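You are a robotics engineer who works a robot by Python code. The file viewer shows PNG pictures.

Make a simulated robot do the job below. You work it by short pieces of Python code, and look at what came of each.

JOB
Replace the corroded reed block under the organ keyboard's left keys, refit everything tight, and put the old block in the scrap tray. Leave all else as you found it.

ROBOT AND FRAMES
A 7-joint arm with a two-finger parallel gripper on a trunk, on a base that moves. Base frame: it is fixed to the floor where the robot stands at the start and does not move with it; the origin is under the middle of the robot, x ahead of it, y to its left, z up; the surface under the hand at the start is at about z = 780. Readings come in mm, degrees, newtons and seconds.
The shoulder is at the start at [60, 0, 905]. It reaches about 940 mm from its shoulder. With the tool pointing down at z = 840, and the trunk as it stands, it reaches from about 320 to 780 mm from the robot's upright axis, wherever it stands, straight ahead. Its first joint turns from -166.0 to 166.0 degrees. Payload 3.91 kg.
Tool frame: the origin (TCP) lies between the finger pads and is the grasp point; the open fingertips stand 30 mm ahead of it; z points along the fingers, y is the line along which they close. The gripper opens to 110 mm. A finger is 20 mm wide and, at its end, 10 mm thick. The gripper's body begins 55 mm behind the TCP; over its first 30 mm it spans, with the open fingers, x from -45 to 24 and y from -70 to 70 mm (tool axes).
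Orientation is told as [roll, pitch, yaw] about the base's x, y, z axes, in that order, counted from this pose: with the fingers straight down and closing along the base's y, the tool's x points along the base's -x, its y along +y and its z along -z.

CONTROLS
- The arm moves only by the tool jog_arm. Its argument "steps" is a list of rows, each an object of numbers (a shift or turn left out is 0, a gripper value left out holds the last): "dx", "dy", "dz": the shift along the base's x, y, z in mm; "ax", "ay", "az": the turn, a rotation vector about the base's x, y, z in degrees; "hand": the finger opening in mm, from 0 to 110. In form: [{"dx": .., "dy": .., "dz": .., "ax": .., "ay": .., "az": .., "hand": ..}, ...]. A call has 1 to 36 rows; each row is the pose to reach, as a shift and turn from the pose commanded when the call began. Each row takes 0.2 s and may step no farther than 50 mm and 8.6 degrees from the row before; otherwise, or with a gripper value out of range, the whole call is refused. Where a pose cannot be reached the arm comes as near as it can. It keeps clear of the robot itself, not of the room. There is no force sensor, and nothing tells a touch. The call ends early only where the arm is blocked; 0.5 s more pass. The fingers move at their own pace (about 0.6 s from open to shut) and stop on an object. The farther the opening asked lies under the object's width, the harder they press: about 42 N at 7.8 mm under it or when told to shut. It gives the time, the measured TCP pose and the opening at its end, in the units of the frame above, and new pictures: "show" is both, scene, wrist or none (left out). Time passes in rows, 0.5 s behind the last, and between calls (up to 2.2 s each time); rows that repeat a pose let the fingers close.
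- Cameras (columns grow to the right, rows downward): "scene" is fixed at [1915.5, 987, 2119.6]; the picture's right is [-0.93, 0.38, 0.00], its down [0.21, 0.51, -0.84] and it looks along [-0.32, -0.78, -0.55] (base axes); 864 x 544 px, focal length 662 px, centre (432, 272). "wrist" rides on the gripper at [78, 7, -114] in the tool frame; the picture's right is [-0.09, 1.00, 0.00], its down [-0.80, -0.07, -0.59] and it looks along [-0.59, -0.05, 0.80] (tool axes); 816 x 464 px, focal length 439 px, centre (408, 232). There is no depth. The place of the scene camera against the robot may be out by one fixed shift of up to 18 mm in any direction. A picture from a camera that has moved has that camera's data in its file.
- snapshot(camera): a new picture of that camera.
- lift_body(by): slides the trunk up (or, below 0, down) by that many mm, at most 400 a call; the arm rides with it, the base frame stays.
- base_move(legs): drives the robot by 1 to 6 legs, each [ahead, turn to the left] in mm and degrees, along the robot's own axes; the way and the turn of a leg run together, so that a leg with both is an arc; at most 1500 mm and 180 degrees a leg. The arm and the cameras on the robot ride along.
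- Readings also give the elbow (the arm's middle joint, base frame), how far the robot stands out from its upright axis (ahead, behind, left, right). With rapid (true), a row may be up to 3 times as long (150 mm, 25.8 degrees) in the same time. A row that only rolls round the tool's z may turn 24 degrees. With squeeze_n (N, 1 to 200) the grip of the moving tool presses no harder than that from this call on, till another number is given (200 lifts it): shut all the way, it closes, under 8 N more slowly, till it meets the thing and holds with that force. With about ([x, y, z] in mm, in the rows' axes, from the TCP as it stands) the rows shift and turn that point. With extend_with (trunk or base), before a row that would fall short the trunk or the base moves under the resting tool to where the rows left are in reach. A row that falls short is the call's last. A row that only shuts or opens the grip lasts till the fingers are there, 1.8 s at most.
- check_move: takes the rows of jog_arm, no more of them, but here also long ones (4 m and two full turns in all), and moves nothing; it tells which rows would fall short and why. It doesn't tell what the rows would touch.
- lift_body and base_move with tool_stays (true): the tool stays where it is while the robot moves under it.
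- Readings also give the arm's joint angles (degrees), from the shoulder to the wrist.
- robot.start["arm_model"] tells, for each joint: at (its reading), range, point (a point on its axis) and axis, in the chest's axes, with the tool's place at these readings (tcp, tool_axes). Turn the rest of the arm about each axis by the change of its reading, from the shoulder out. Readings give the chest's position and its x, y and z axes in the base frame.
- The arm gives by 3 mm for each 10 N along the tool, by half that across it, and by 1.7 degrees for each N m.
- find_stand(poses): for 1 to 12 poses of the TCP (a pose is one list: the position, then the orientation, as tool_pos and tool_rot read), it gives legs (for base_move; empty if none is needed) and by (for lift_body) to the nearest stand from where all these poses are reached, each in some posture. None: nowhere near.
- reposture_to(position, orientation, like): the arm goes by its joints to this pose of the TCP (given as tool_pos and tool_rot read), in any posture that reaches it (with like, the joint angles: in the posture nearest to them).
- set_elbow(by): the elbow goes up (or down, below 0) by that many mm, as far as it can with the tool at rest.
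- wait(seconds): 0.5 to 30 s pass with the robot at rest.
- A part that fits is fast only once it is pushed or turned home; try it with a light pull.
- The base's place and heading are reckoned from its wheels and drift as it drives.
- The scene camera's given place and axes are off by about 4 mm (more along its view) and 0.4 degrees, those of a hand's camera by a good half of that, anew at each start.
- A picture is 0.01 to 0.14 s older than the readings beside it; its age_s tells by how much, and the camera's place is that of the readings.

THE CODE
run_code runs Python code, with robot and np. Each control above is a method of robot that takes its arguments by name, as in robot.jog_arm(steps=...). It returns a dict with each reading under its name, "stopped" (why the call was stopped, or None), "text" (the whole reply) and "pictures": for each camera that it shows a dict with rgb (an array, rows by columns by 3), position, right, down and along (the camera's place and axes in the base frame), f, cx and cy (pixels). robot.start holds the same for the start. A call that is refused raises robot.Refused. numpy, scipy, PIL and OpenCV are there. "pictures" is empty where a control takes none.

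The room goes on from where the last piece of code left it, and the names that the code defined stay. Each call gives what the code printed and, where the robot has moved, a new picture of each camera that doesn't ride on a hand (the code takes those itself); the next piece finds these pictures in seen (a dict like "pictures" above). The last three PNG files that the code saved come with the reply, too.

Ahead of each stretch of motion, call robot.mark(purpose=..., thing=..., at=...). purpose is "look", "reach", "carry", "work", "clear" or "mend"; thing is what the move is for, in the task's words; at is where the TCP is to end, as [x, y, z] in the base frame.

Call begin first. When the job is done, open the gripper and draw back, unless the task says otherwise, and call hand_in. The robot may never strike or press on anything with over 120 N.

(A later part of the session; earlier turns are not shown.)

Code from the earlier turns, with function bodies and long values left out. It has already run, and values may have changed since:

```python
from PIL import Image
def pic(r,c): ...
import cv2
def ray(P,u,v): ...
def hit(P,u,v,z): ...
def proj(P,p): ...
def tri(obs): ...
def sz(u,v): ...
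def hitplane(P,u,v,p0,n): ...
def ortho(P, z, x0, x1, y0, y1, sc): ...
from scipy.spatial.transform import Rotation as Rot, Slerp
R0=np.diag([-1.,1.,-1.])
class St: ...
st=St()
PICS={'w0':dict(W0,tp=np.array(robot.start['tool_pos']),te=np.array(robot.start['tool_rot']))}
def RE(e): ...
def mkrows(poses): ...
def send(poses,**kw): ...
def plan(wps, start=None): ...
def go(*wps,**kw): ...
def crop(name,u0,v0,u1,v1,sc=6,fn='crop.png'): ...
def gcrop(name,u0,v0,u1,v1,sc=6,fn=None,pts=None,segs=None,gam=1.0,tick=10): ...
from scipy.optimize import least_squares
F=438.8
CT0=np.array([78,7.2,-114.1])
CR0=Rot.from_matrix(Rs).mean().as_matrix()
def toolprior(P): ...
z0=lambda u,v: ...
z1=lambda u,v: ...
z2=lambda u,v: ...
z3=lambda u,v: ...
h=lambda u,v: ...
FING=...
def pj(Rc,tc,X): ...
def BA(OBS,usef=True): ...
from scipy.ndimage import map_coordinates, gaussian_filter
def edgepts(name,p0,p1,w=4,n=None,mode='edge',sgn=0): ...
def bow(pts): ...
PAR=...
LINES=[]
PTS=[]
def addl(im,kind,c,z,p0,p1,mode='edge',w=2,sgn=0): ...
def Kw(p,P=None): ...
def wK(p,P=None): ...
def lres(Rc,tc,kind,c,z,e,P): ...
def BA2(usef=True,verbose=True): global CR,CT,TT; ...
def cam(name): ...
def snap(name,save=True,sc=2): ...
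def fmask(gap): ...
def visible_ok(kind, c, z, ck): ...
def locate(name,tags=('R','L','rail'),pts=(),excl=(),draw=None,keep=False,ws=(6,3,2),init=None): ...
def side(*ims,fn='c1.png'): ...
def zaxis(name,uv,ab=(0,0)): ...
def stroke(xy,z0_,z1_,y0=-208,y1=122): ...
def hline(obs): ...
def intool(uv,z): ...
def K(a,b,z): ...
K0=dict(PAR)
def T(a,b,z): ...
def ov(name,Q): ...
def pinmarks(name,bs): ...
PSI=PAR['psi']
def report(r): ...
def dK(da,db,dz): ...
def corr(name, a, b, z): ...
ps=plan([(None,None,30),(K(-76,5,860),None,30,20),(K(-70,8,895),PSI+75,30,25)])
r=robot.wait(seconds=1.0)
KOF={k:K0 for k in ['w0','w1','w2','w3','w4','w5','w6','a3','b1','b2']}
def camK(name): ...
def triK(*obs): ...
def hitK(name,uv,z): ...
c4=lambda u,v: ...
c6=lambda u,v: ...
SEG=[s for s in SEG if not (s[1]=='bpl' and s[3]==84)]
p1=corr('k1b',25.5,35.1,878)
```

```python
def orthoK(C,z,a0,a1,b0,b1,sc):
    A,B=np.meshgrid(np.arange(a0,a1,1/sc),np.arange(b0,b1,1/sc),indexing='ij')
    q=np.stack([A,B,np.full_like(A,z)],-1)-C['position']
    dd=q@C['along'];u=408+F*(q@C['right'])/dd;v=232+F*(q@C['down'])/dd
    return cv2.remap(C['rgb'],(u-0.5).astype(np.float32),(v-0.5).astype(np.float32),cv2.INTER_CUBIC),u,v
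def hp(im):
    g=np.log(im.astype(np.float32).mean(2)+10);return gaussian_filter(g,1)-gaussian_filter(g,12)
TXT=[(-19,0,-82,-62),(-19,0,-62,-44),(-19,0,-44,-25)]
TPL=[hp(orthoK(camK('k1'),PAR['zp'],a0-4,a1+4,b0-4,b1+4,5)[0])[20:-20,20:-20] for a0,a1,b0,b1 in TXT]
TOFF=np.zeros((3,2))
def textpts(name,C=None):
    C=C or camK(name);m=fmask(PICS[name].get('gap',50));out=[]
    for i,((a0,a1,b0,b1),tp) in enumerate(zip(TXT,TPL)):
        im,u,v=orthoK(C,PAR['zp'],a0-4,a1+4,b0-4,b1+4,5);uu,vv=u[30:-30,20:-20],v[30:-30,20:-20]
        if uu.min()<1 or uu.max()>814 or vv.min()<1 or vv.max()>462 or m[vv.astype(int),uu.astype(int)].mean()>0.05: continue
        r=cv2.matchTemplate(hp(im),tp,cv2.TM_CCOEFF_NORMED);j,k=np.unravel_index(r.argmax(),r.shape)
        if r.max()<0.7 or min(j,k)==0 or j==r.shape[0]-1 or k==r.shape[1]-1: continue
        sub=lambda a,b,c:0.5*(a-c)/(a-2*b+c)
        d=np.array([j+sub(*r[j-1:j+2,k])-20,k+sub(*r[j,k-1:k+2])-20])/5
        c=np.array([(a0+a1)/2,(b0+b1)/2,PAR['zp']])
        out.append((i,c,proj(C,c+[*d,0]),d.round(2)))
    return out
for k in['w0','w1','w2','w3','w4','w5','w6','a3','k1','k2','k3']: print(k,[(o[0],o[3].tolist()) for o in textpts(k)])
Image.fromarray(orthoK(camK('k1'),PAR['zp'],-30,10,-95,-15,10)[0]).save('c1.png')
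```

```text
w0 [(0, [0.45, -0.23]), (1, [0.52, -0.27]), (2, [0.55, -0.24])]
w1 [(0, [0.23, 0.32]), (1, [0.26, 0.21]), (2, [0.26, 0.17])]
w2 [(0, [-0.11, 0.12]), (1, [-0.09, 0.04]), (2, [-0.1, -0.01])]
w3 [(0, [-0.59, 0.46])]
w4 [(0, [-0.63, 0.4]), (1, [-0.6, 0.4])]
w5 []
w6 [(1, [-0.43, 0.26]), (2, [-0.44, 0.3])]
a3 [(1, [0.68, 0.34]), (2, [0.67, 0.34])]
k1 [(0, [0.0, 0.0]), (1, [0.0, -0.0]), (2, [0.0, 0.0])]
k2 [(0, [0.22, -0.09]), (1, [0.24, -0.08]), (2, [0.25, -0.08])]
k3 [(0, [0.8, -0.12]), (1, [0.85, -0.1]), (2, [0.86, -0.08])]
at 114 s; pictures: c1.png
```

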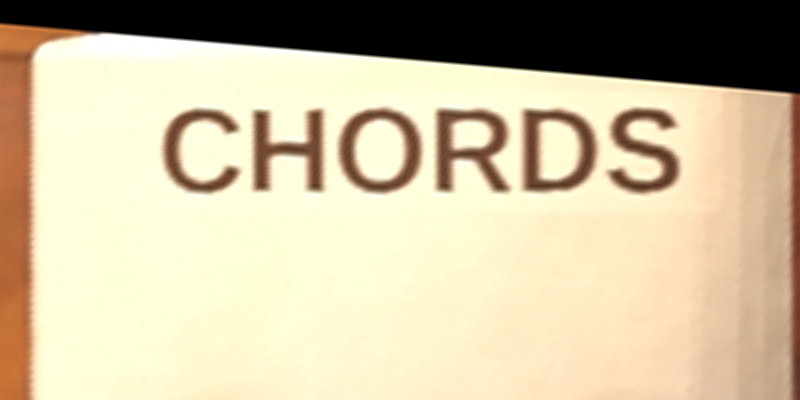

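```python
PAR.update(ta=-9.5,tb0=-72.,tb1=-53.,tb2=-34.5,ztx=819.,akf=69.5,zk=843.,kF=111.6,kG=135.2,kA=158.7,bcr=223.5,zst=854.9,bFl=99.6)
for k in['w0','w1','w2','w3','w4','w6','a3','k1','k2','k3']:
    for i,c,uv,d in textpts(k): PTS.append((k,('ta','tb%d'%i,'ztx'),tuple(uv)))
# seed the right black keys' edges from k1
print(hitK('k1',h(1140,416),843),hitK('k1',h(1163,414),843),hitK('k1',h(1273,405),843),hitK('k1',h(1382,399),843),hitK('k1',h(1555,548),833.8))
SEG+=[('b','akf','zk',102,110,'edge','R'),('b','akf','zk',125.5,133.5,'edge','R'),('b','akf','zk',149,157,'edge','R'),
      ('a','kF','zk',18,66,'edge','R'),('a','kG','zk',18,66,'edge','R'),('a','kA','zk',18,66,'edge','R')]
_vis0=visible_ok
def visible_ok(kind,c,z,ck):
    if c=='akf': return ck[0]<20
    if c in('kF','kG','kA'): return ck[1]<PAR[c]-25
    return _vis0(kind,c,z,ck)
for k in('k1','k2','k3','a5','a6','a7','a10','r4'): locate(k,tags=('R','L') if k[0]=='k' or k=='a10' else ('R','L','rail'),keep=True,pts=[([PAR['ta'],PAR['tb%d'%i],PAR['ztx']],uv) for i,c,uv,d in textpts(k)])
for p,q in [((1120,417),(1160,415)),((1228,409),(1268,406)),((1330,403),(1378,400))]: pass
addl('w0','b','akf','zk',z0(1155,759),z0(1205,763));addl('w0','b','akf','zk',z0(1275,772),z0(1322,777));addl('w0','b','akf','zk',z0(1388,786),z0(1436,790))
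EP={k:0 for k in KOF}
POSE={0:[K0['ox'],K0['oy'],K0['psi']],1:[PAR['ox'],PAR['oy'],PAR['psi']]};CUR=1
from scipy.sparse import lil_matrix
def BA3(verbose=True):
    global CT,CR
    ims=sorted({l[0] for l in LINES}|{p[0] for p in PTS});pri={k:toolprior(PICS[k]) for k in ims}
    for k in ims: EP.setdefault(k,CUR)
    eps=sorted(POSE)
    used=sorted(({l[2] for l in LINES}|{l[3] for l in LINES}|{q for p in PTS for q in p[1]})-{'zero'})
    n0=8+6*len(ims);n1=n0+3*len(eps);p0=np.array([PAR[k] for k in used])
    def unpack(x):
        ct=CT0+x[:3];cr=Rot.from_rotvec(x[3:6],degrees=True).as_matrix()@CR0
        T_={k:(pri[k][0]+x[8+6*i:11+6*i],Rot.from_rotvec(x[11+6*i:14+6*i],degrees=True).as_matrix()@pri[k][1]) for i,k in enumerate(ims)}
        P=dict(PAR);P.update(zip(used,p0+x[n1:]))
        E={e:dict(zip(('ox','oy','psi'),np.array(POSE[e])+x[n0+3*i:n0+3*i+3])) for i,e in enumerate(eps)}
        return ct,cr,T_,P,E
    def res(x):
        ct,cr,T_,P,E=unpack(x);r=[x[:3]/2,x[3:6]/0.3,x[6:8]/1.0,x[n0:]/30,[(P['g7']-P['g1']-141)/0.2]]
        C={k:(T_[k][1]@cr,T_[k][0]+T_[k][1]@ct) for k in ims}
        for i,k in enumerate(ims): r+= [x[8+6*i:11+6*i]/0.8,x[11+6*i:14+6*i]/0.1]
        for k,kind,c,z,e in LINES:
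            d=lres(*C[k],kind,P[c],P[z],e,E[0 if c=='aseam' else EP[k]])/0.4; d=np.sign(d)*np.sqrt(2*(np.sqrt(1+d*d)-1)); r.append(d*min(1,np.sqrt(3/len(e))))
        for k,par,uv in PTS: r.append((pj(*C[k],Kw([P[q] for q in par],E[EP[k]]))[0]-uv)/(0.3 if par[0]=='ta' else 0.7))
        for g,sy,sx,uv in FING: r.append((pj(cr,ct,[sx*(10+x[6]),sy*g/2,30+x[7]])[0]-uv)/1.0)
        return np.concatenate(r)
    s=least_squares(res,np.zeros(n1+len(used)),method='lm',max_nfev=6*(n1+len(used)+1))
    ct,cr,T_,P,E=unpack(s.x);PAR.update(P);PAR.update(E[CUR]);K0.update(E[0]);CT,CR=ct,cr;TT.update(T_)
    for e in eps: POSE[e]=[E[e][q] for q in('ox','oy','psi')]
    for k in ims: KOF[k]=E[EP[k]]
    print('mount',s.x[:8].round(2),'cost',s.cost.round(1),{e:np.round(v,2).tolist() for e,v in POSE.items()})
    if verbose:
        for i,k in enumerate(ims): print(k,s.x[8+6*i:14+6*i].round(2),end='; ')
        print({k:round(float(P[k]),2) for k in used})
        for k,kind,c,z,e in LINES:
            d=lres(T_[k][1]@cr,T_[k][0]+T_[k][1]@ct,kind,P[c],P[z],e,E[0 if c=='aseam' else EP[k]])
            if abs(np.median(d))>0.5: print('  line',k,c,z,np.median(d).round(2),d.std().round(2))
import time;t0=time.time();BA3();print(time.time()-t0)
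```

```text
[ 68.97 106.25 843.  ] [ 68.88 111.25 843.  ] [ 68.57 134.95 843.  ] [ 69.04 158.31 843.  ] [126.6  223.23 833.8 ]
k1 tool [ 484.53 -181.35  891.98] K [ 33.89  34.48 891.98] rot [ -0.1    0.13 -13.52] | vs prior [-1.74 -0.55  0.98  0.04  0.04  0.19] sd [0.13 0.1  0.07] | vs cmd [-0.84 -2.93 -1.62]
    [('af', 0.1), ('g3', 0.1), ('g7', -0.2), ('g4', 0.0), ('g5', 0.1), ('g6', 0.0), ('bpl', 0.6), ('bpl', 0.0), ('apf', 0.0), ('bco', 0.0), ('akf', -0.0), ('akf', -0.1), ('akf', -0.1), ('kF', -0.2), ('kG', 0.1), ('kA', 0.1)]
k2 tool [ 477.34 -178.39  878.06] K [ 26.21  35.65 878.06] rot [ -0.09   0.1  -13.52] | vs prior [-1.26 -0.49  1.24  0.03 -0.04  0.07] sd [0.13 0.09 0.06] | vs cmd [-0.41 -2.06 -1.57]
    [('g3', 0.2), ('g7', -0.2), ('bpl', 0.4), ('bpl', 0.1), ('apf', -0.0), ('bco', 0.1), ('akf', -0.0), ('akf', -0.1), ('akf', 0.0), ('kF', -0.1), ('kG', 0.1), ('kA', 0.1)]
k3 tool [ 475.   -179.09  866.04] K [ 24.1   34.41 866.04] rot [ -0.01   0.09 -13.55] | vs prior [-1.01 -0.97  0.51  0.09 -0.04  0.17] sd [0.12 0.08 0.05] | vs cmd [-1.31 -2.46 -1.11]
    [('g3', 0.2), ('g7', -0.2), ('bpl', 0.3), ('bpl', 0.1), ('bco', 0.0), ('akf', -0.0), ('kF', -0.1), ('kG', 0.1), ('kA', 0.1)]
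a5 tool [464.78 -99.39 930.9 ] K [ -4.74 109.4  930.9 ] rot [-0.21  0.03 76.45] | vs prior [-0.62 -2.29  0.57  0.09 -0.03  0.01] sd [0.16 0.21 0.24] | vs cmd [-2.24  2.45 -0.7 ]
    [('af', 0.1), ('af', 0.0), ('g3', -0.0), ('g7', 0.1), ('g7', 0.0), ('g2', -0.4), ('g4', 0.0), ('g5', 0.1), ('g6', 0.1), ('arf', 0.0), ('ab', -0.2), ('akf', 0.2), ('akf', -0.0), ('kF', -0.2), ('kG', 0.2)]
a6 tool [ 445.89 -208.86  885.75] K [  2.89  -1.42 885.75] rot [-0.29 -0.12 76.42] | vs prior [-0.06 -2.03 -0.45  0.2  -0.06 -0.02] sd [0.12 0.23 0.24] | vs cmd [ 2.25 -7.08 -0.85]
    [('af', -0.2), ('g1', 0.0), ('g2', 0.1), ('apf', 0.2), ('apb', -0.1), ('abf', 0.1), ('arf', 0.1), ('arb', -0.3)]
a7 tool [ 441.98 -203.1   866.34] K [ -2.28   3.25 866.34] rot [-0.06 -0.09 76.43] | vs prior [ 0.01 -0.99  0.26  0.26 -0.08 -0.05] sd [0.09 0.2  0.23] | vs cmd [ 0.32 -5.42 -2.12]
    [('af', -0.2), ('g1', 0.1), ('apf', 0.1), ('apb', -0.1), ('abf', 0.2), ('arf', 0.2), ('arb', -0.6)]
a10 tool [ 442.41 -200.6   899.8 ] K [ -2.45   5.78 899.8 ] rot [-0.05  0.09 76.39] | vs prior [-0.18 -1.8   0.32  0.13 -0.08 -0.12] sd [0.24 0.36 0.28] | vs cmd [-1.21 -2.46 -1.13]
    [('af', -0.1), ('g3', 0.2), ('g1', -0.2), ('g2', 0.0), ('apf', 0.2), ('apb', -0.1), ('abf', -0.1)]
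r4 tool [494.24  -0.27 882.86] K [  0.35 212.68 882.86] rot [  0.16  -0.01 151.75] | vs prior [-0.32 -1.34 -0.1  -0.04 -0.   -0.03] sd [0.61 0.15 1.07] | vs cmd [ 1.39 -4.12 -5.68]
    [('g7', 0.0), ('arb', 0.0), ('ab', 0.0), ('ab', -0.1)]
mount [-0.12  2.69 -0.25 -0.03  0.02  0.23 -0.67  0.08] cost 85.2 {0: [443.08, -207.29, -13.32], 1: [443.88, -205.66, -13.79]}
a10 [ 0.25 -0.7   0.26  0.01 -0.04 -0.05]; a3 [-0.14  0.8  -0.48 -0.01  0.   -0.  ]; a5 [ 0.04 -0.86  0.31  0.    0.   -0.04]; a6 [ 0.51 -0.59 -0.59  0.01 -0.   -0.03]; a7 [ 0.6   0.47  0.06  0.05 -0.02 -0.06]; b1 [ 0.42 -0.91 -0.08 -0.03 -0.03 -0.02]; k1 [-1.02  0.69  0.63 -0.02  0.04  0.12]; k2 [-0.51  0.73  0.9  -0.02 -0.02  0.01]; k3 [-0.21  0.25  0.17  0.03 -0.03  0.1 ]; r4 [ 0.35  0.   -0.22 -0.04  0.   -0.05]; w0 [-1.22 -0.94 -0.58 -0.09  0.05 -0.01]; w1 [-0.38  1.35 -0.29  0.01  0.02  0.04]; w2 [ 0.33  0.1  -0.09  0.01 -0.04  0.  ]; w3 [ 0.79 -0.75  0.63 -0.01  0.01  0.04]; w4 [-0.56 -0.69  0.09 -0.02  0.01  0.05]; w5 [ 0.46  1.   -0.36  0.03  0.   -0.04]; w6 [ 0.3   0.04 -0.37 -0.04  0.01 -0.06]; {'ab': -31.04, 'abf': 133.06, 'abl': 26.64, 'af': 126.56, 'akf': 69.61, 'apb': -25.74, 'apf': 98.64, 'apin': -19.98, 'arb': -10.02, 'ared': 74.67, 'arf': 9.88, 'aseam': -21.0, 'bC8': 199.93, 'bb1': -74.56, 'bb2': -34.63, 'bco': -10.71, 'bn2': 212.8, 'bpl': -91.97, 'g1': 35.93, 'g2': 59.42, 'g3': 82.88, 'g4': 106.36, 'g5': 129.87, 'g6': 153.35, 'g7': 176.86, 'kA': 158.84, 'kF': 111.86, 'kG': 135.36, 'p0': 20.94, 'p1': 35.7, 'p3': 59.57, 'p4': 74.32, 'ta': -9.49, 'tb0': -71.43, 'tb1': -52.53, 'tb2': -34.1, 'zb': 803.58, 'zbb': 832.58, 'zc': 833.5, 'zk': 842.75, 'zn': 859.79, 'zp': 817.8, 'zpin': 842.12, 'zr': 846.5, 'zrb': 831.84, 'zt': 778.9, 'ztx': 818.93, 'zw': 832.28}
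77.18646907806396
at 114 s; pictures: none, as the robot has not moved
```

```python
import io,contextlib
PSI=PAR['psi']
TAGS=['R','L']
def loc(name,tags=None,draw=None,verbose=False,**kw):
    tags=tags or TAGS;f=io.StringIO();extra=list(kw.pop('pts',[]))
    with contextlib.redirect_stdout(f):
        locate(name,tags=tags,pts=extra,**kw)
        tp=[([PAR['ta'],PAR['tb%d'%i],PAR['ztx']],uv) for i,c,uv,d in textpts(name)]
    f=io.StringIO()
    with contextlib.redirect_stdout(f):
        p,R=locate(name,tags=tags,pts=extra+tp,draw=draw,**kw)
    KOF[name]={q:PAR[q] for q in('ox','oy','psi')}
    L=f.getvalue().split('\n');e=Rot.from_matrix(R@R0).as_euler('xyz',degrees=True)
    print(name,'K',wK(p).round(2),'tilt',e[:2].round(2),'yawK',round((e[2]-PAR['psi']+180)%360-180,2),'|',L[0].split('|',1)[1],'txt',len(tp))
    if verbose: print(L[1])
    return wK(p)
loc('k3')
robot.mark(purpose='reach',thing='first black key (C sharp)',at=Kw([24,35.9,865.5]).tolist())
go((corr('k3',24.2,35.7,865.4),None,0),(None,None,0))
snap('k4',save=False);loc('k4')
robot.mark(purpose='carry',thing='first black key (C sharp)',at=Kw([24,-135,825]).tolist())
go((st.p+[0,0,4],None,0,2))
snap('k5',save=False);loc('k5')
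side(gcrop('k4',300,0,500,290,4,gam=.6),gcrop('k5',300,0,500,290,4,gam=.6),fn='c2.png')
```

```text
k3 K [ 24.36  34.59 865.7 ] tilt [-0.07  0.07] yawK 0.19 |  vs prior [-0.23  0.24  0.16  0.02 -0.04  0.11] sd [0.12 0.07 0.05] | vs cmd [-0.53 -1.25 -1.45] txt 3
t 114.9 pos [476.9, -176.5, 864.0] rot [-0.1, 0.0, -13.7] gap 10.5 | err [ 0.5 -1.  -2.9] [-0.1  0.   0. ] | J [10.0, 18.8, -15.6, 110.2, 6.2, 51.9, -15.0] chest [0.1, 0.2, 910.1] stop None
k4 prior-cmd [-0.3 -1.2 -2.3]
k4 K [ 23.54  35.65 865.4 ] tilt [-0.15  0.  ] yawK 0.19 |  vs prior [-0.87  0.08  0.81 -0.07 -0.    0.05] sd [0.17 0.08 0.05] | vs cmd [-1.18 -1.14 -1.45] txt 3
t 115.6 pos [476.0, -177.7, 868.3] rot [-0.1, 0.1, -13.7] gap 10.5 | err [-0.4 -2.2 -2.6] [-0.1  0.1  0. ] | J [10.0, 18.6, -15.7, 109.8, 6.1, 52.5, -15.0] chest [0.1, 0.2, 910.1] stop None
k5 prior-cmd [-0.2 -2.6 -2.4]
k5 K [ 23.88  35.17 868.98] tilt [-0.12  0.04] yawK 0.17 |  vs prior [-0.74  0.86  0.49 -0.09 -0.03  0.03] sd [0.17 0.09 0.06] | vs cmd [-0.97 -1.69 -1.87] txt 3
at 116 s; pictures: scene, c2.png
```

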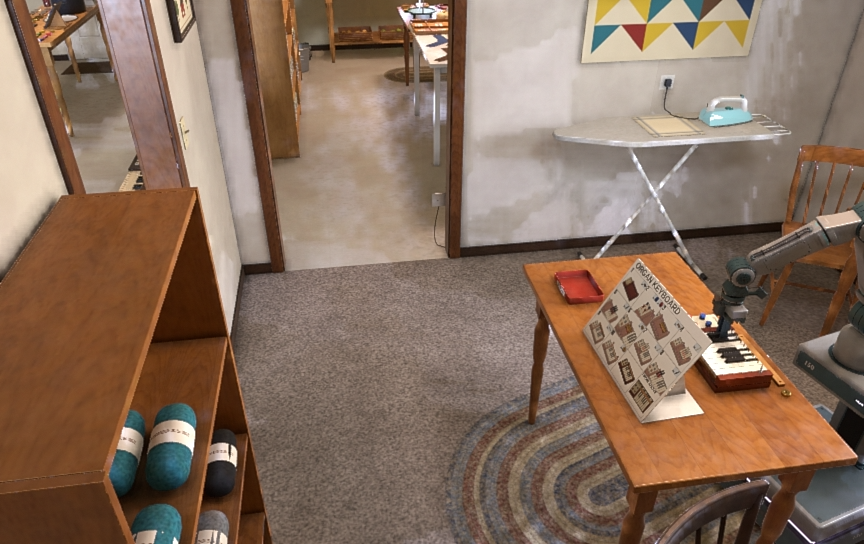

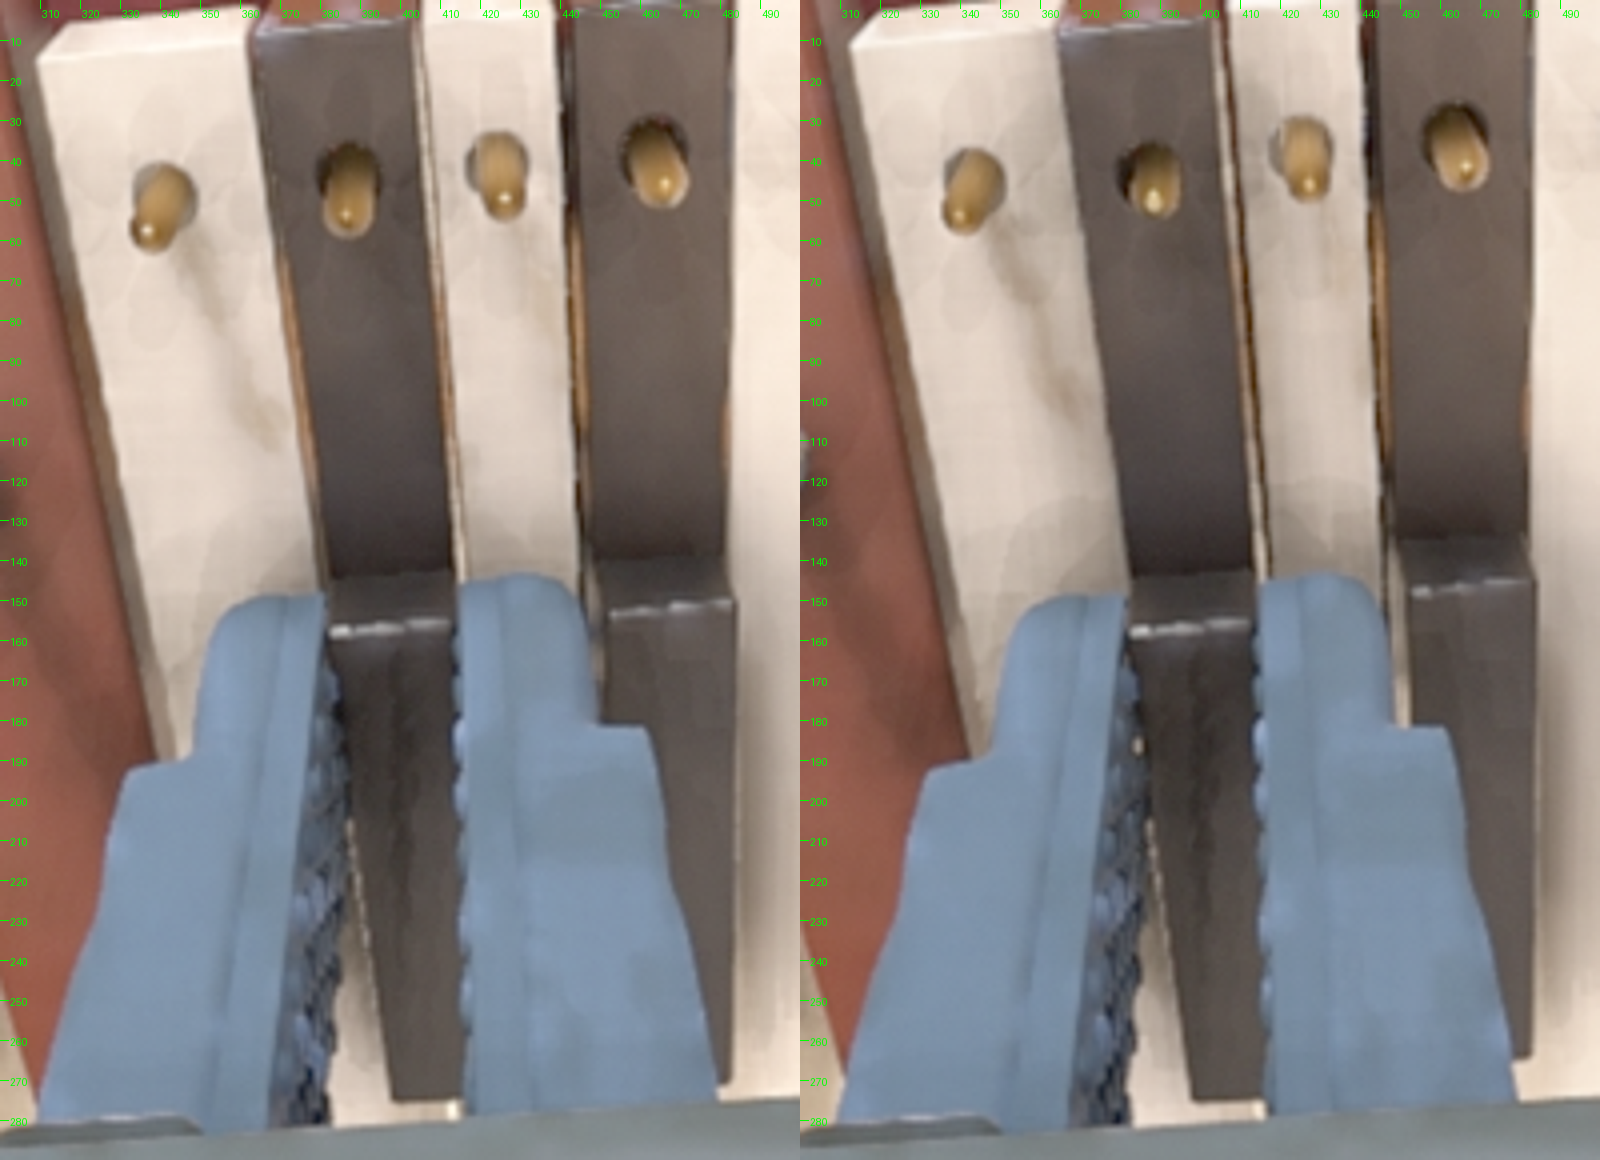

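```python
go((st.p+[0,0,20],None,0,5),(st.p+[0,0,42],None,0,11))
snap('k6');loc('k6')
```

```text
t 117.2 pos [475.6, -177.9, 911.0] rot [-0.1, 0.0, -13.7] gap 10.5 | err [-0.8 -2.4 -1.9] [-0.1  0.   0. ] | J [9.6, 15.4, -16.0, 106.5, 4.8, 58.7, -13.9] chest [0.1, 0.2, 910.1] stop None
k6 prior-cmd [-1.4 -2.4 -1.5]
k6 K [ 23.17  34.93 911.57] tilt [-0.1 -0. ] yawK 0.19 |  vs prior [-0.29  0.61  0.25  0.    0.02  0.07] sd [0.17 0.12 0.07] | vs cmd [-1.72 -1.75 -1.28] txt 3
at 117 s; pictures: scene, k6.png
```

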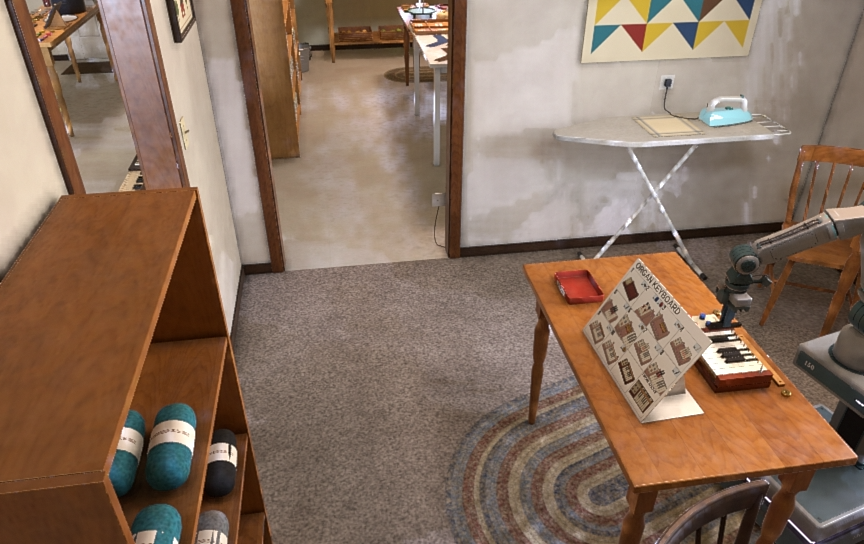

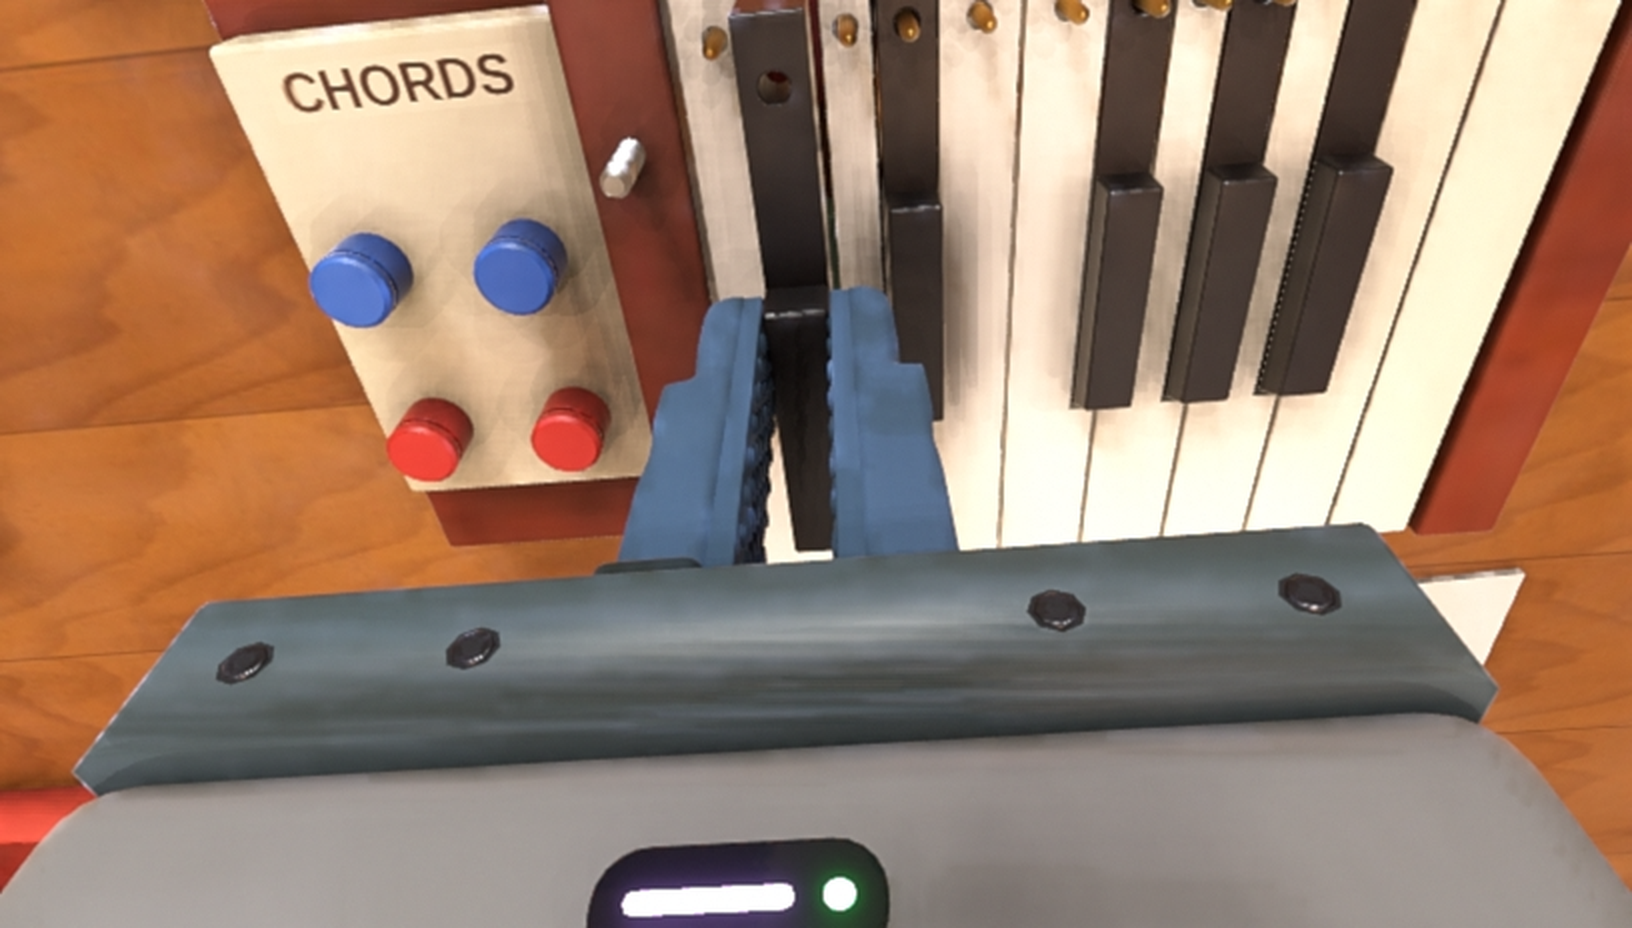

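```python
def hitA(name,uv,a): 
    C=camK(name);return hitplane(C,*uv,[a,0,0],np.array([1,0,0])).round(2)
def hitB(name,uv,b): 
    C=camK(name);return hitplane(C,*uv,[0,b,0],np.array([0,1,0])).round(2)
print(hitA('a3',(751.5,49),-31),hitA('a3',(733.3,41.2),-31),hitA('a3',(718.6,58),-31),hitA('a3',(701.5,49.3),-31),hitA('a3',(777,41.5),-31),hitA('a3',(757,34),-31))
Sx=robot.snapshot(camera='scene')['pictures']['scene']
side(gcrop(Sx,690,295,770,360,12),gcrop('a3',620,0,816,100,5),fn='c2.png')
```

```text
[-31.    41.72 833.62] [-31.    41.84 820.08] [-31.    28.56 833.4 ] [-31.    28.74 819.  ] [-31.    52.01 833.27] [-31.    52.1  819.59]
at 117 s; pictures: c2.png
```

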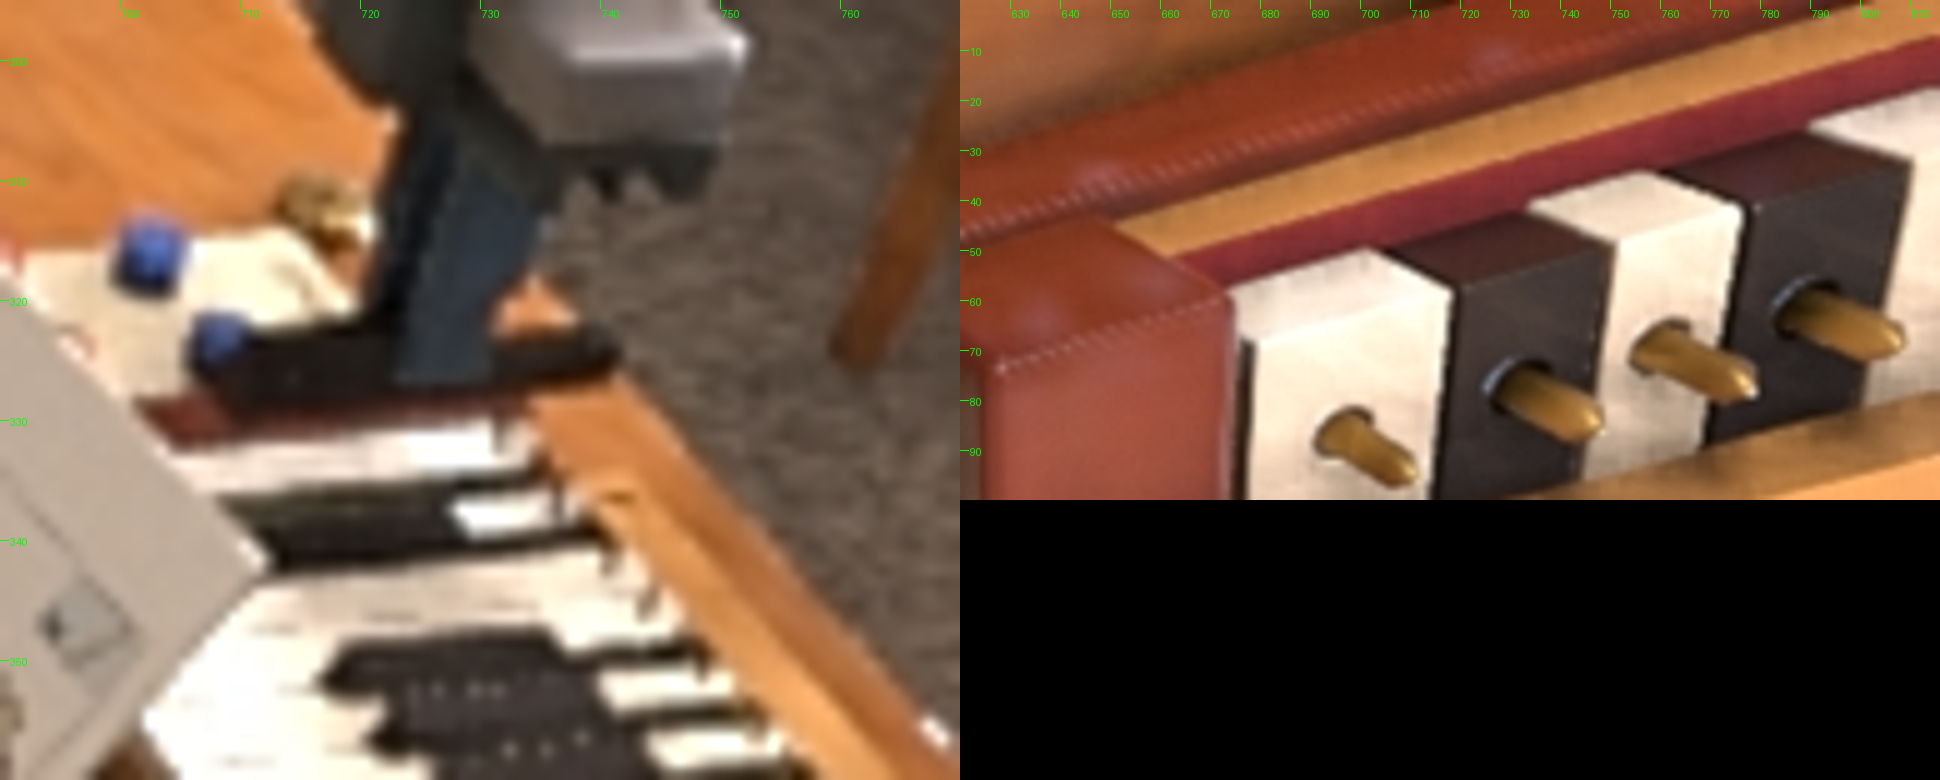

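```python
OFF=np.array([-0.5,-1.5,-1.5])
robot.mark(purpose='carry',thing='first black key (C sharp)',at=Kw([24,-162,826]).tolist())
go((K(24,15,912),PSI,0,20),(K(24,-135,905),PSI,0,40),(K(24,-160,880),PSI,0,25),(K(24,-162,842),PSI,0,20),(K(24,-162,831),PSI,0,6))
snap('k7');loc('k7',tags=['R','T'],verbose=True)
```

```text
t 120.1 pos [429.7, -368.8, 829.0] rot [-0.1, 0.0, -13.7] gap 10.5 | err [ 0.6 -1.6 -3.5] [-0.1  0.   0.1] | J [31.2, 31.0, -18.5, 97.9, 11.7, 53.0, -40.7] chest [0.1, 0.1, 910.1] stop None
k7 prior-cmd [ 0.8 -2.  -3. ]
k7 K [  22.87 -161.71  831.35] tilt [-0.03  0.16] yawK -0.27 |  vs prior [-2.34  1.04  1.86  0.14  0.09 -0.4 ] sd [0.42 0.55 1.06] | vs cmd [-1.53 -0.95 -1.15] txt 1
    [('aseam', 0.1)]
at 120 s; pictures: scene, k7.png
```

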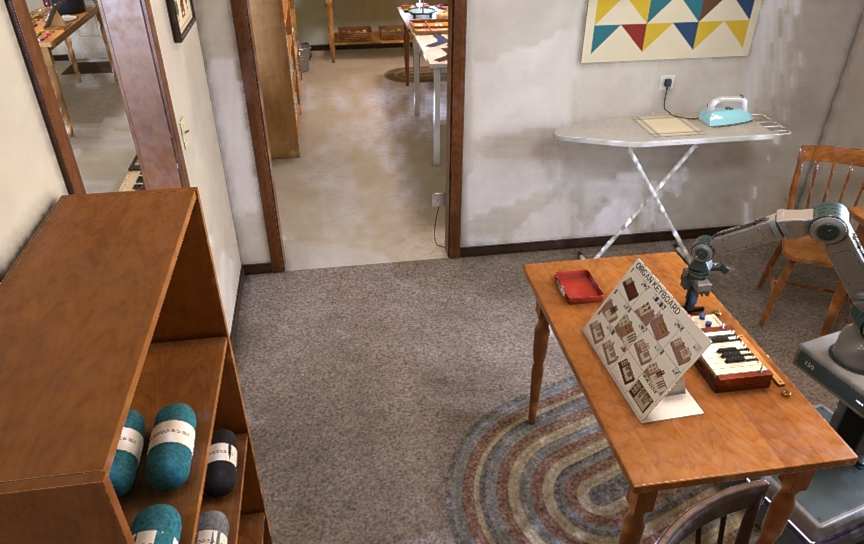

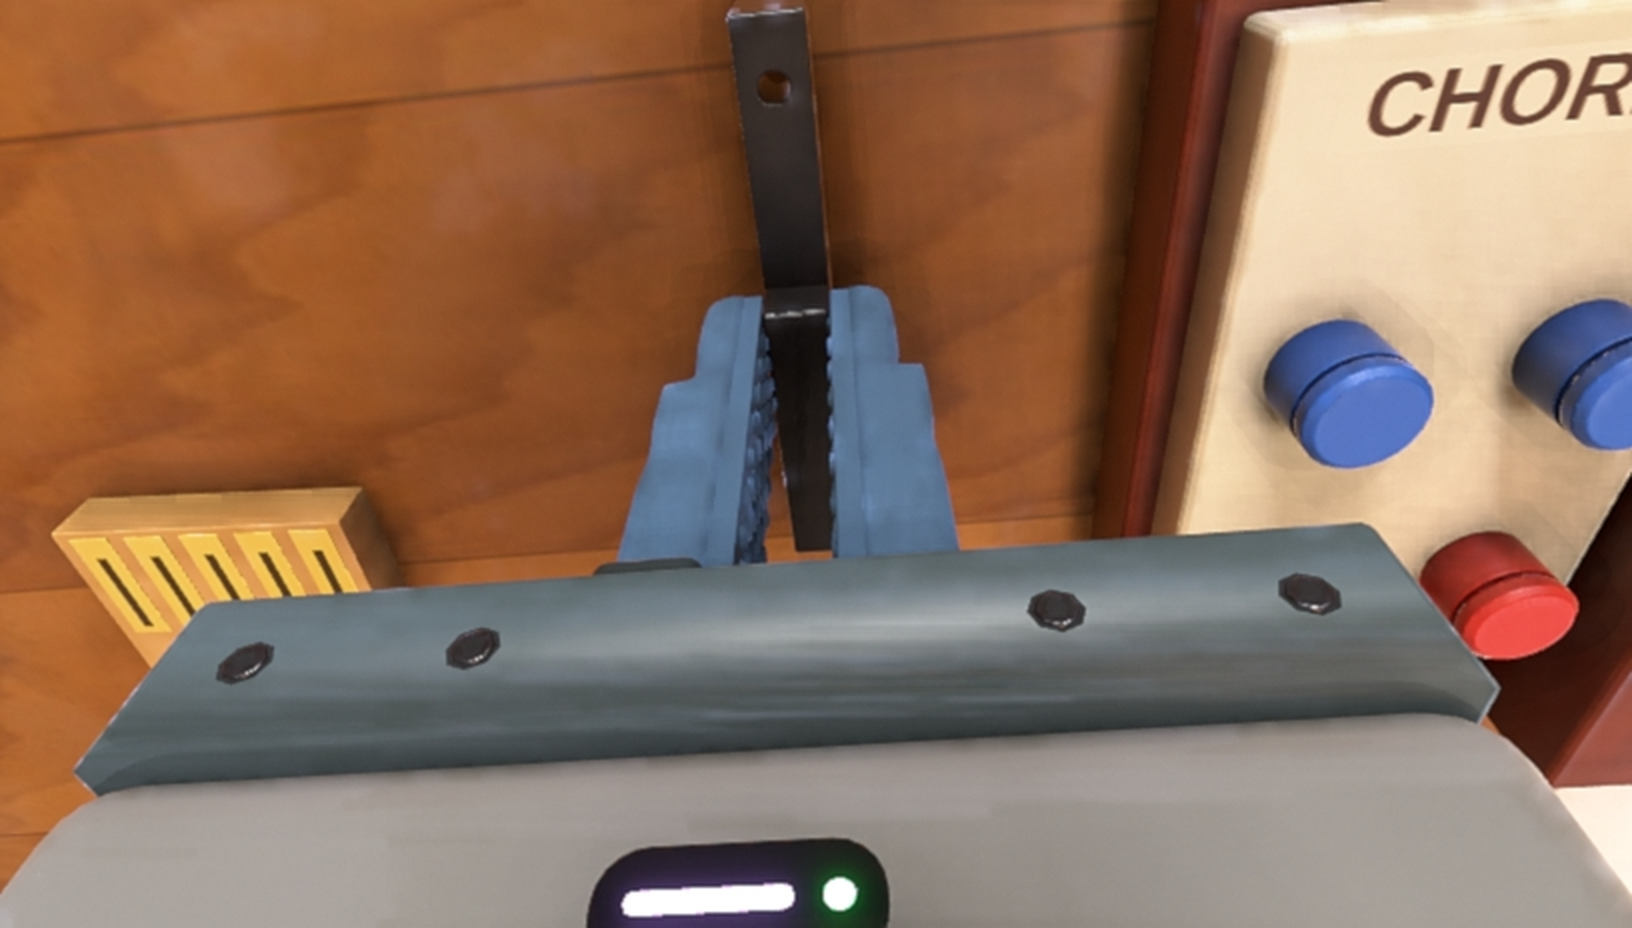

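```python
go((st.p+[0,0,-4.5],None,0,2.3))
snap('k8',save=False);loc('k8',tags=['R'])
print(hitK('k8',(387,44),793))
robot.mark(purpose='clear',thing='first black key (C sharp)',at=Kw([24,-162,860]).tolist())
go((None,None,22),(None,None,22),(st.p+[0,0,25],None,22,13),(K(24,-150,895),None,22,25))
snap('k9');loc('k9',tags=['R'])
robot.mark(purpose='reach',thing='second black key (D sharp)',at=Kw([24,59.4,865.4]).tolist())
go((K(24,-100,905),None,18,35),(K(24,40,902),None,18,40),(K(24,57,893),None,18,12),(K(24,59.4,882),None,18,6))
snap('k10');loc('k10')
```

```text
t 120.8 pos [430.5, -368.2, 827.3] rot [-0.1, 0.0, -13.7] gap 10.5 | err [ 1.4 -1.  -0.7] [-0.1  0.   0.1] | J [31.3, 31.4, -18.4, 97.9, 11.8, 52.5, -40.7] chest [0.1, 0.1, 910.1] stop None
k8 prior-cmd [ 0.7 -1.9 -0.9]
k8 K [  24.78 -161.43  827.33] tilt [-0.11 -0.01] yawK 0.13 |  vs prior [-0.33  0.78  0.27  0.01  0.    0.  ] sd [0.66 0.68 1.21] | vs cmd [ 0.39 -1.14 -0.67] txt 1
[ -18.71 -161.58  793.  ]
t 122.7 pos [431.3, -357.8, 893.0] rot [-0.2, 0.0, -13.7] gap 21.6 | err [-0.6 -2.2 -3.5] [-0.2  0.   0.1] | J [29.3, 25.8, -19.3, 94.9, 9.3, 60.9, -37.8] chest [0.2, -0.1, 910.1] stop None
k9 prior-cmd [-0.3 -2.6 -3.9]
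k9 K [  24.6  -150.97  892.69] tilt [-0.17 -0.02] yawK 0.16 |  vs prior [ 0.14 -0.04  0.12 -0.   -0.    0.  ] sd [1.02 1.48 1.19] | vs cmd [-0.15 -2.59 -3.81] txt 0
t 125.1 pos [484.2, -155.0, 880.2] rot [-0.2, 0.0, -13.7] gap 17.9 | err [ 2.4 -2.8 -3.3] [-0.2  0.   0.1] | J [8.2, 17.3, -14.1, 109.3, 4.9, 54.0, -11.0] chest [-0.0, 0.2, 910.1] stop None
k10 prior-cmd [ 2.  -3.  -3.3]
k10 K [ 25.43  58.27 880.9 ] tilt [-0.17  0.03] yawK 0.2 |  vs prior [-1.34  0.1   0.68 -0.02 -0.03  0.04] sd [0.14 0.09 0.06] | vs cmd [ 0.62 -2.94 -2.6 ] txt 3
at 125 s; pictures: scene, k9.png, k10.png
```

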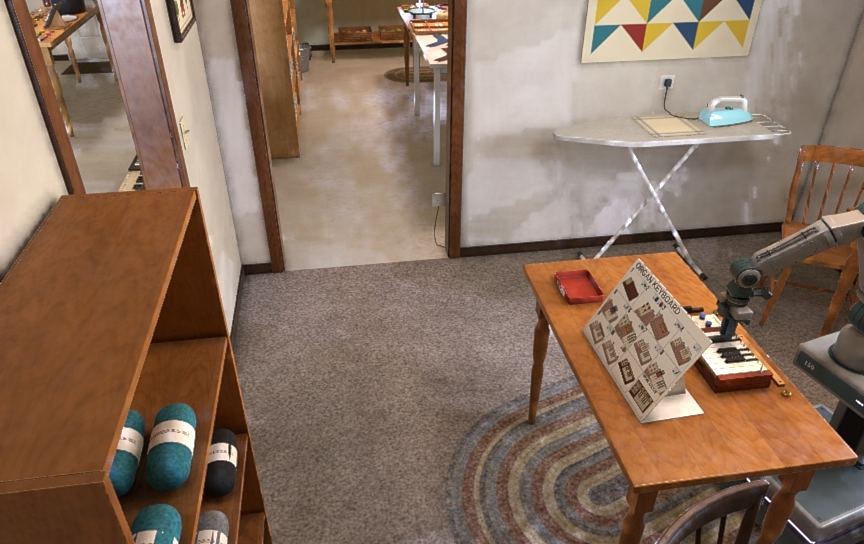

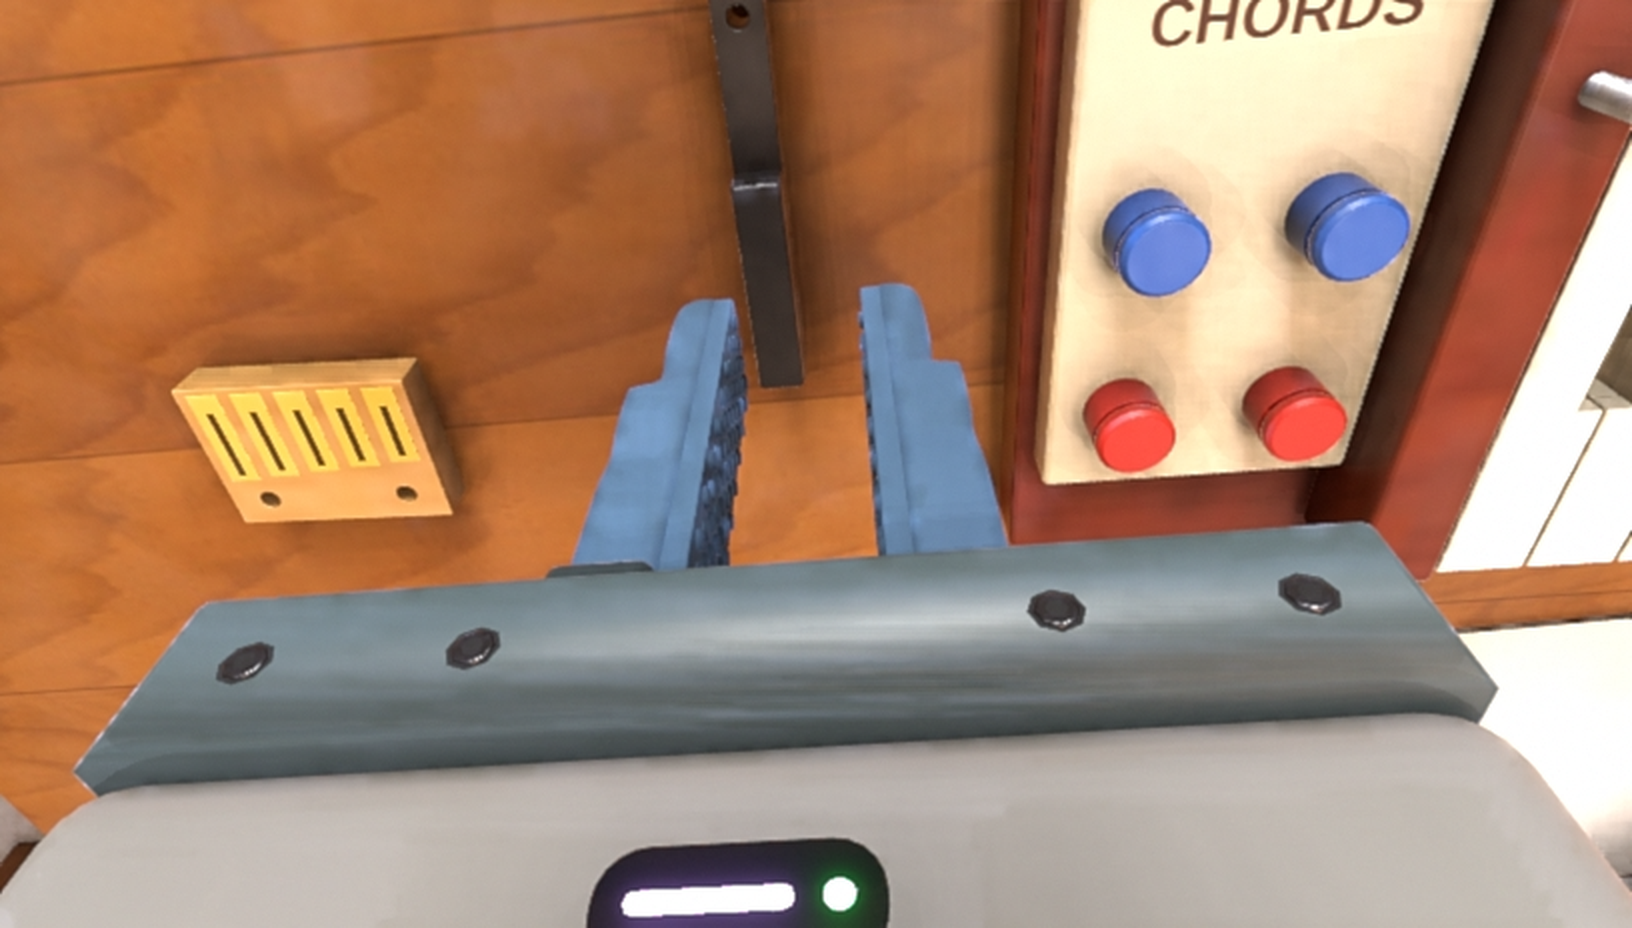

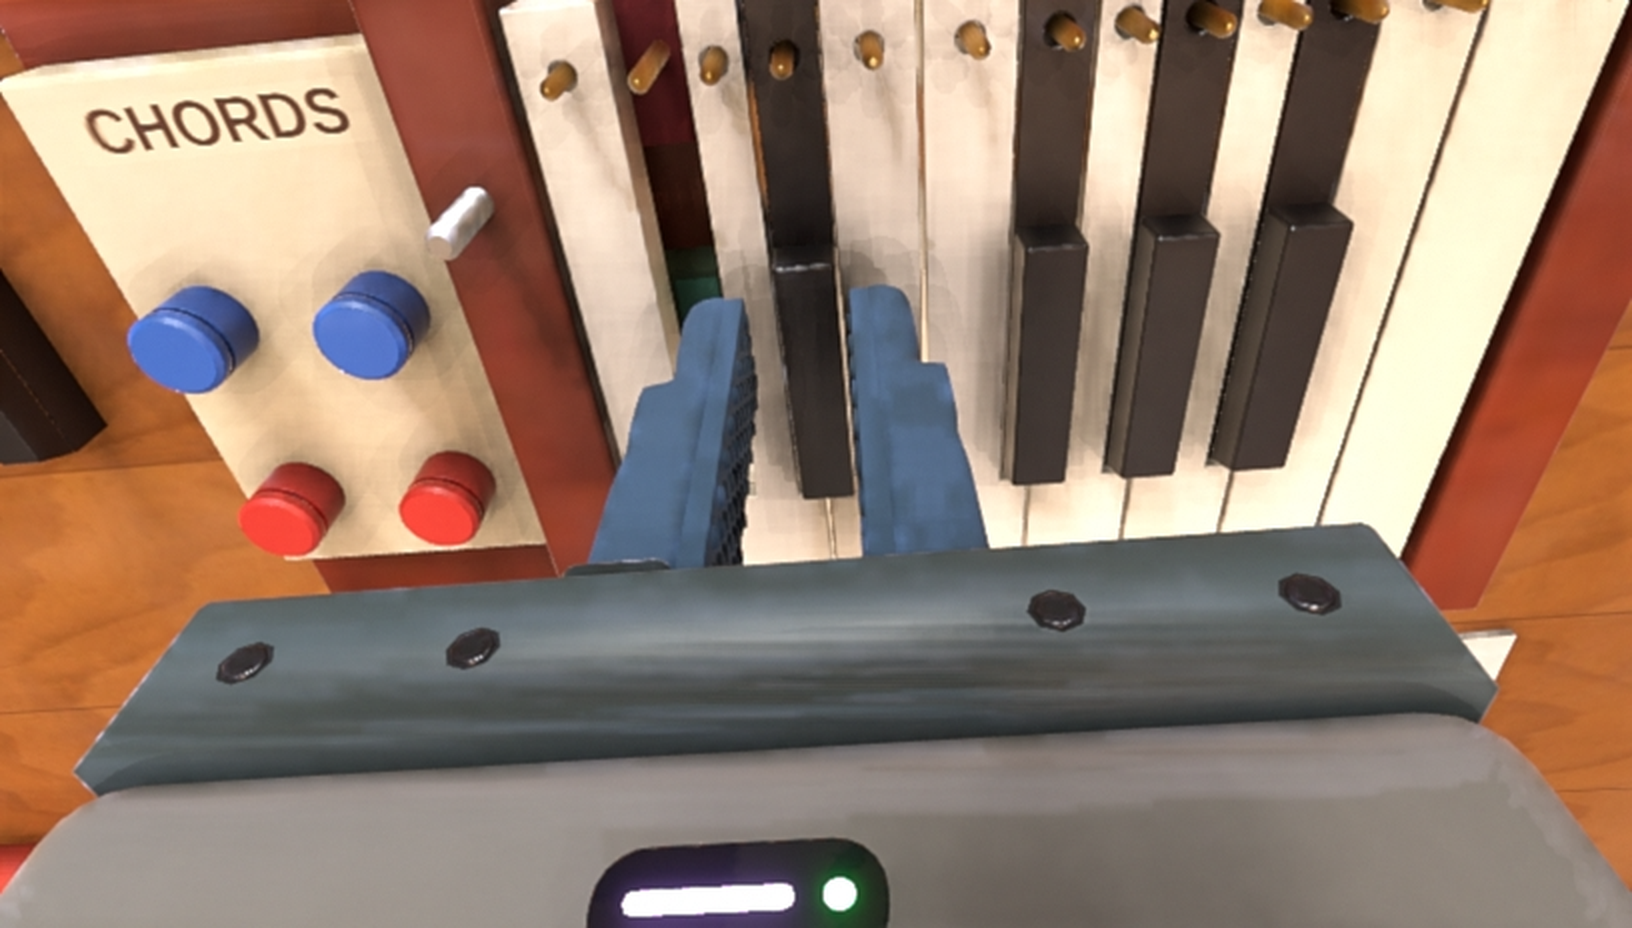

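```python
go((corr('k10',24,59.3,865.6),None,18,5))
snap('k11',save=False);q=loc('k11')
go((corr('k11',24,59.4,865.4),None,0),(None,None,0))
snap('k12',save=False);loc('k12')
robot.mark(purpose='carry',thing='second black key (D sharp)',at=Kw([24,-128,826]).tolist())
go((st.p+[0,0,24],None,0,5),(st.p+[0,0,45],None,0,11))
snap('k13');loc('k13')
```

```text
t 126.2 pos [480.2, -154.1, 864.8] rot [-0.2, 0.0, -13.7] gap 17.9 | err [-0.5 -3.3 -3.4] [-0.2  0.   0.1] | J [8.3, 18.2, -13.8, 110.8, 5.3, 51.6, -11.2] chest [0.1, 0.2, 910.1] stop None
k11 prior-cmd [-0.1 -2.9 -4. ]
k11 K [ 23.52  59.76 865.46] tilt [-0.2   0.02] yawK 0.19 |  vs prior [ 0.39  0.56  1.27 -0.02 -0.    0.07] sd [0.21 0.09 0.07] | vs cmd [ 0.26 -2.38 -2.73] txt 3
t 127.0 pos [483.1, -153.7, 864.9] rot [-0.2, 0.0, -13.7] gap 10.7 | err [ 2.  -2.4 -3.2] [-0.2  0.   0.1] | J [8.3, 18.3, -13.8, 110.7, 5.3, 51.6, -11.1] chest [0.1, 0.2, 910.1] stop None
k12 prior-cmd [ 1.8 -2.3 -3.3]
k12 K [ 24.14  59.86 865.59] tilt [-0.21 -0.02] yawK 0.2 |  vs prior [-1.26  0.33  0.77  0.   -0.01  0.06] sd [0.21 0.09 0.07] | vs cmd [ 0.51 -1.97 -2.54] txt 3
t 128.8 pos [481.8, -153.1, 910.0] rot [-0.2, 0.0, -13.7] gap 10.7 | err [ 0.7 -1.8 -3.1] [-0.2  0.   0.1] | J [7.9, 14.9, -14.2, 107.1, 4.0, 58.5, -10.1] chest [0.1, 0.2, 910.1] stop None
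k13 prior-cmd [ 1.  -1.9 -2.2]
k13 K [ 23.9   59.61 910.58] tilt [-0.19  0.02] yawK 0.21 |  vs prior [-0.81 -0.3  -0.39  0.04  0.03  0.07] sd [0.16 0.12 0.08] | vs cmd [ 0.22 -2.16 -2.55] txt 3
at 129 s; pictures: scene, k13.png
```

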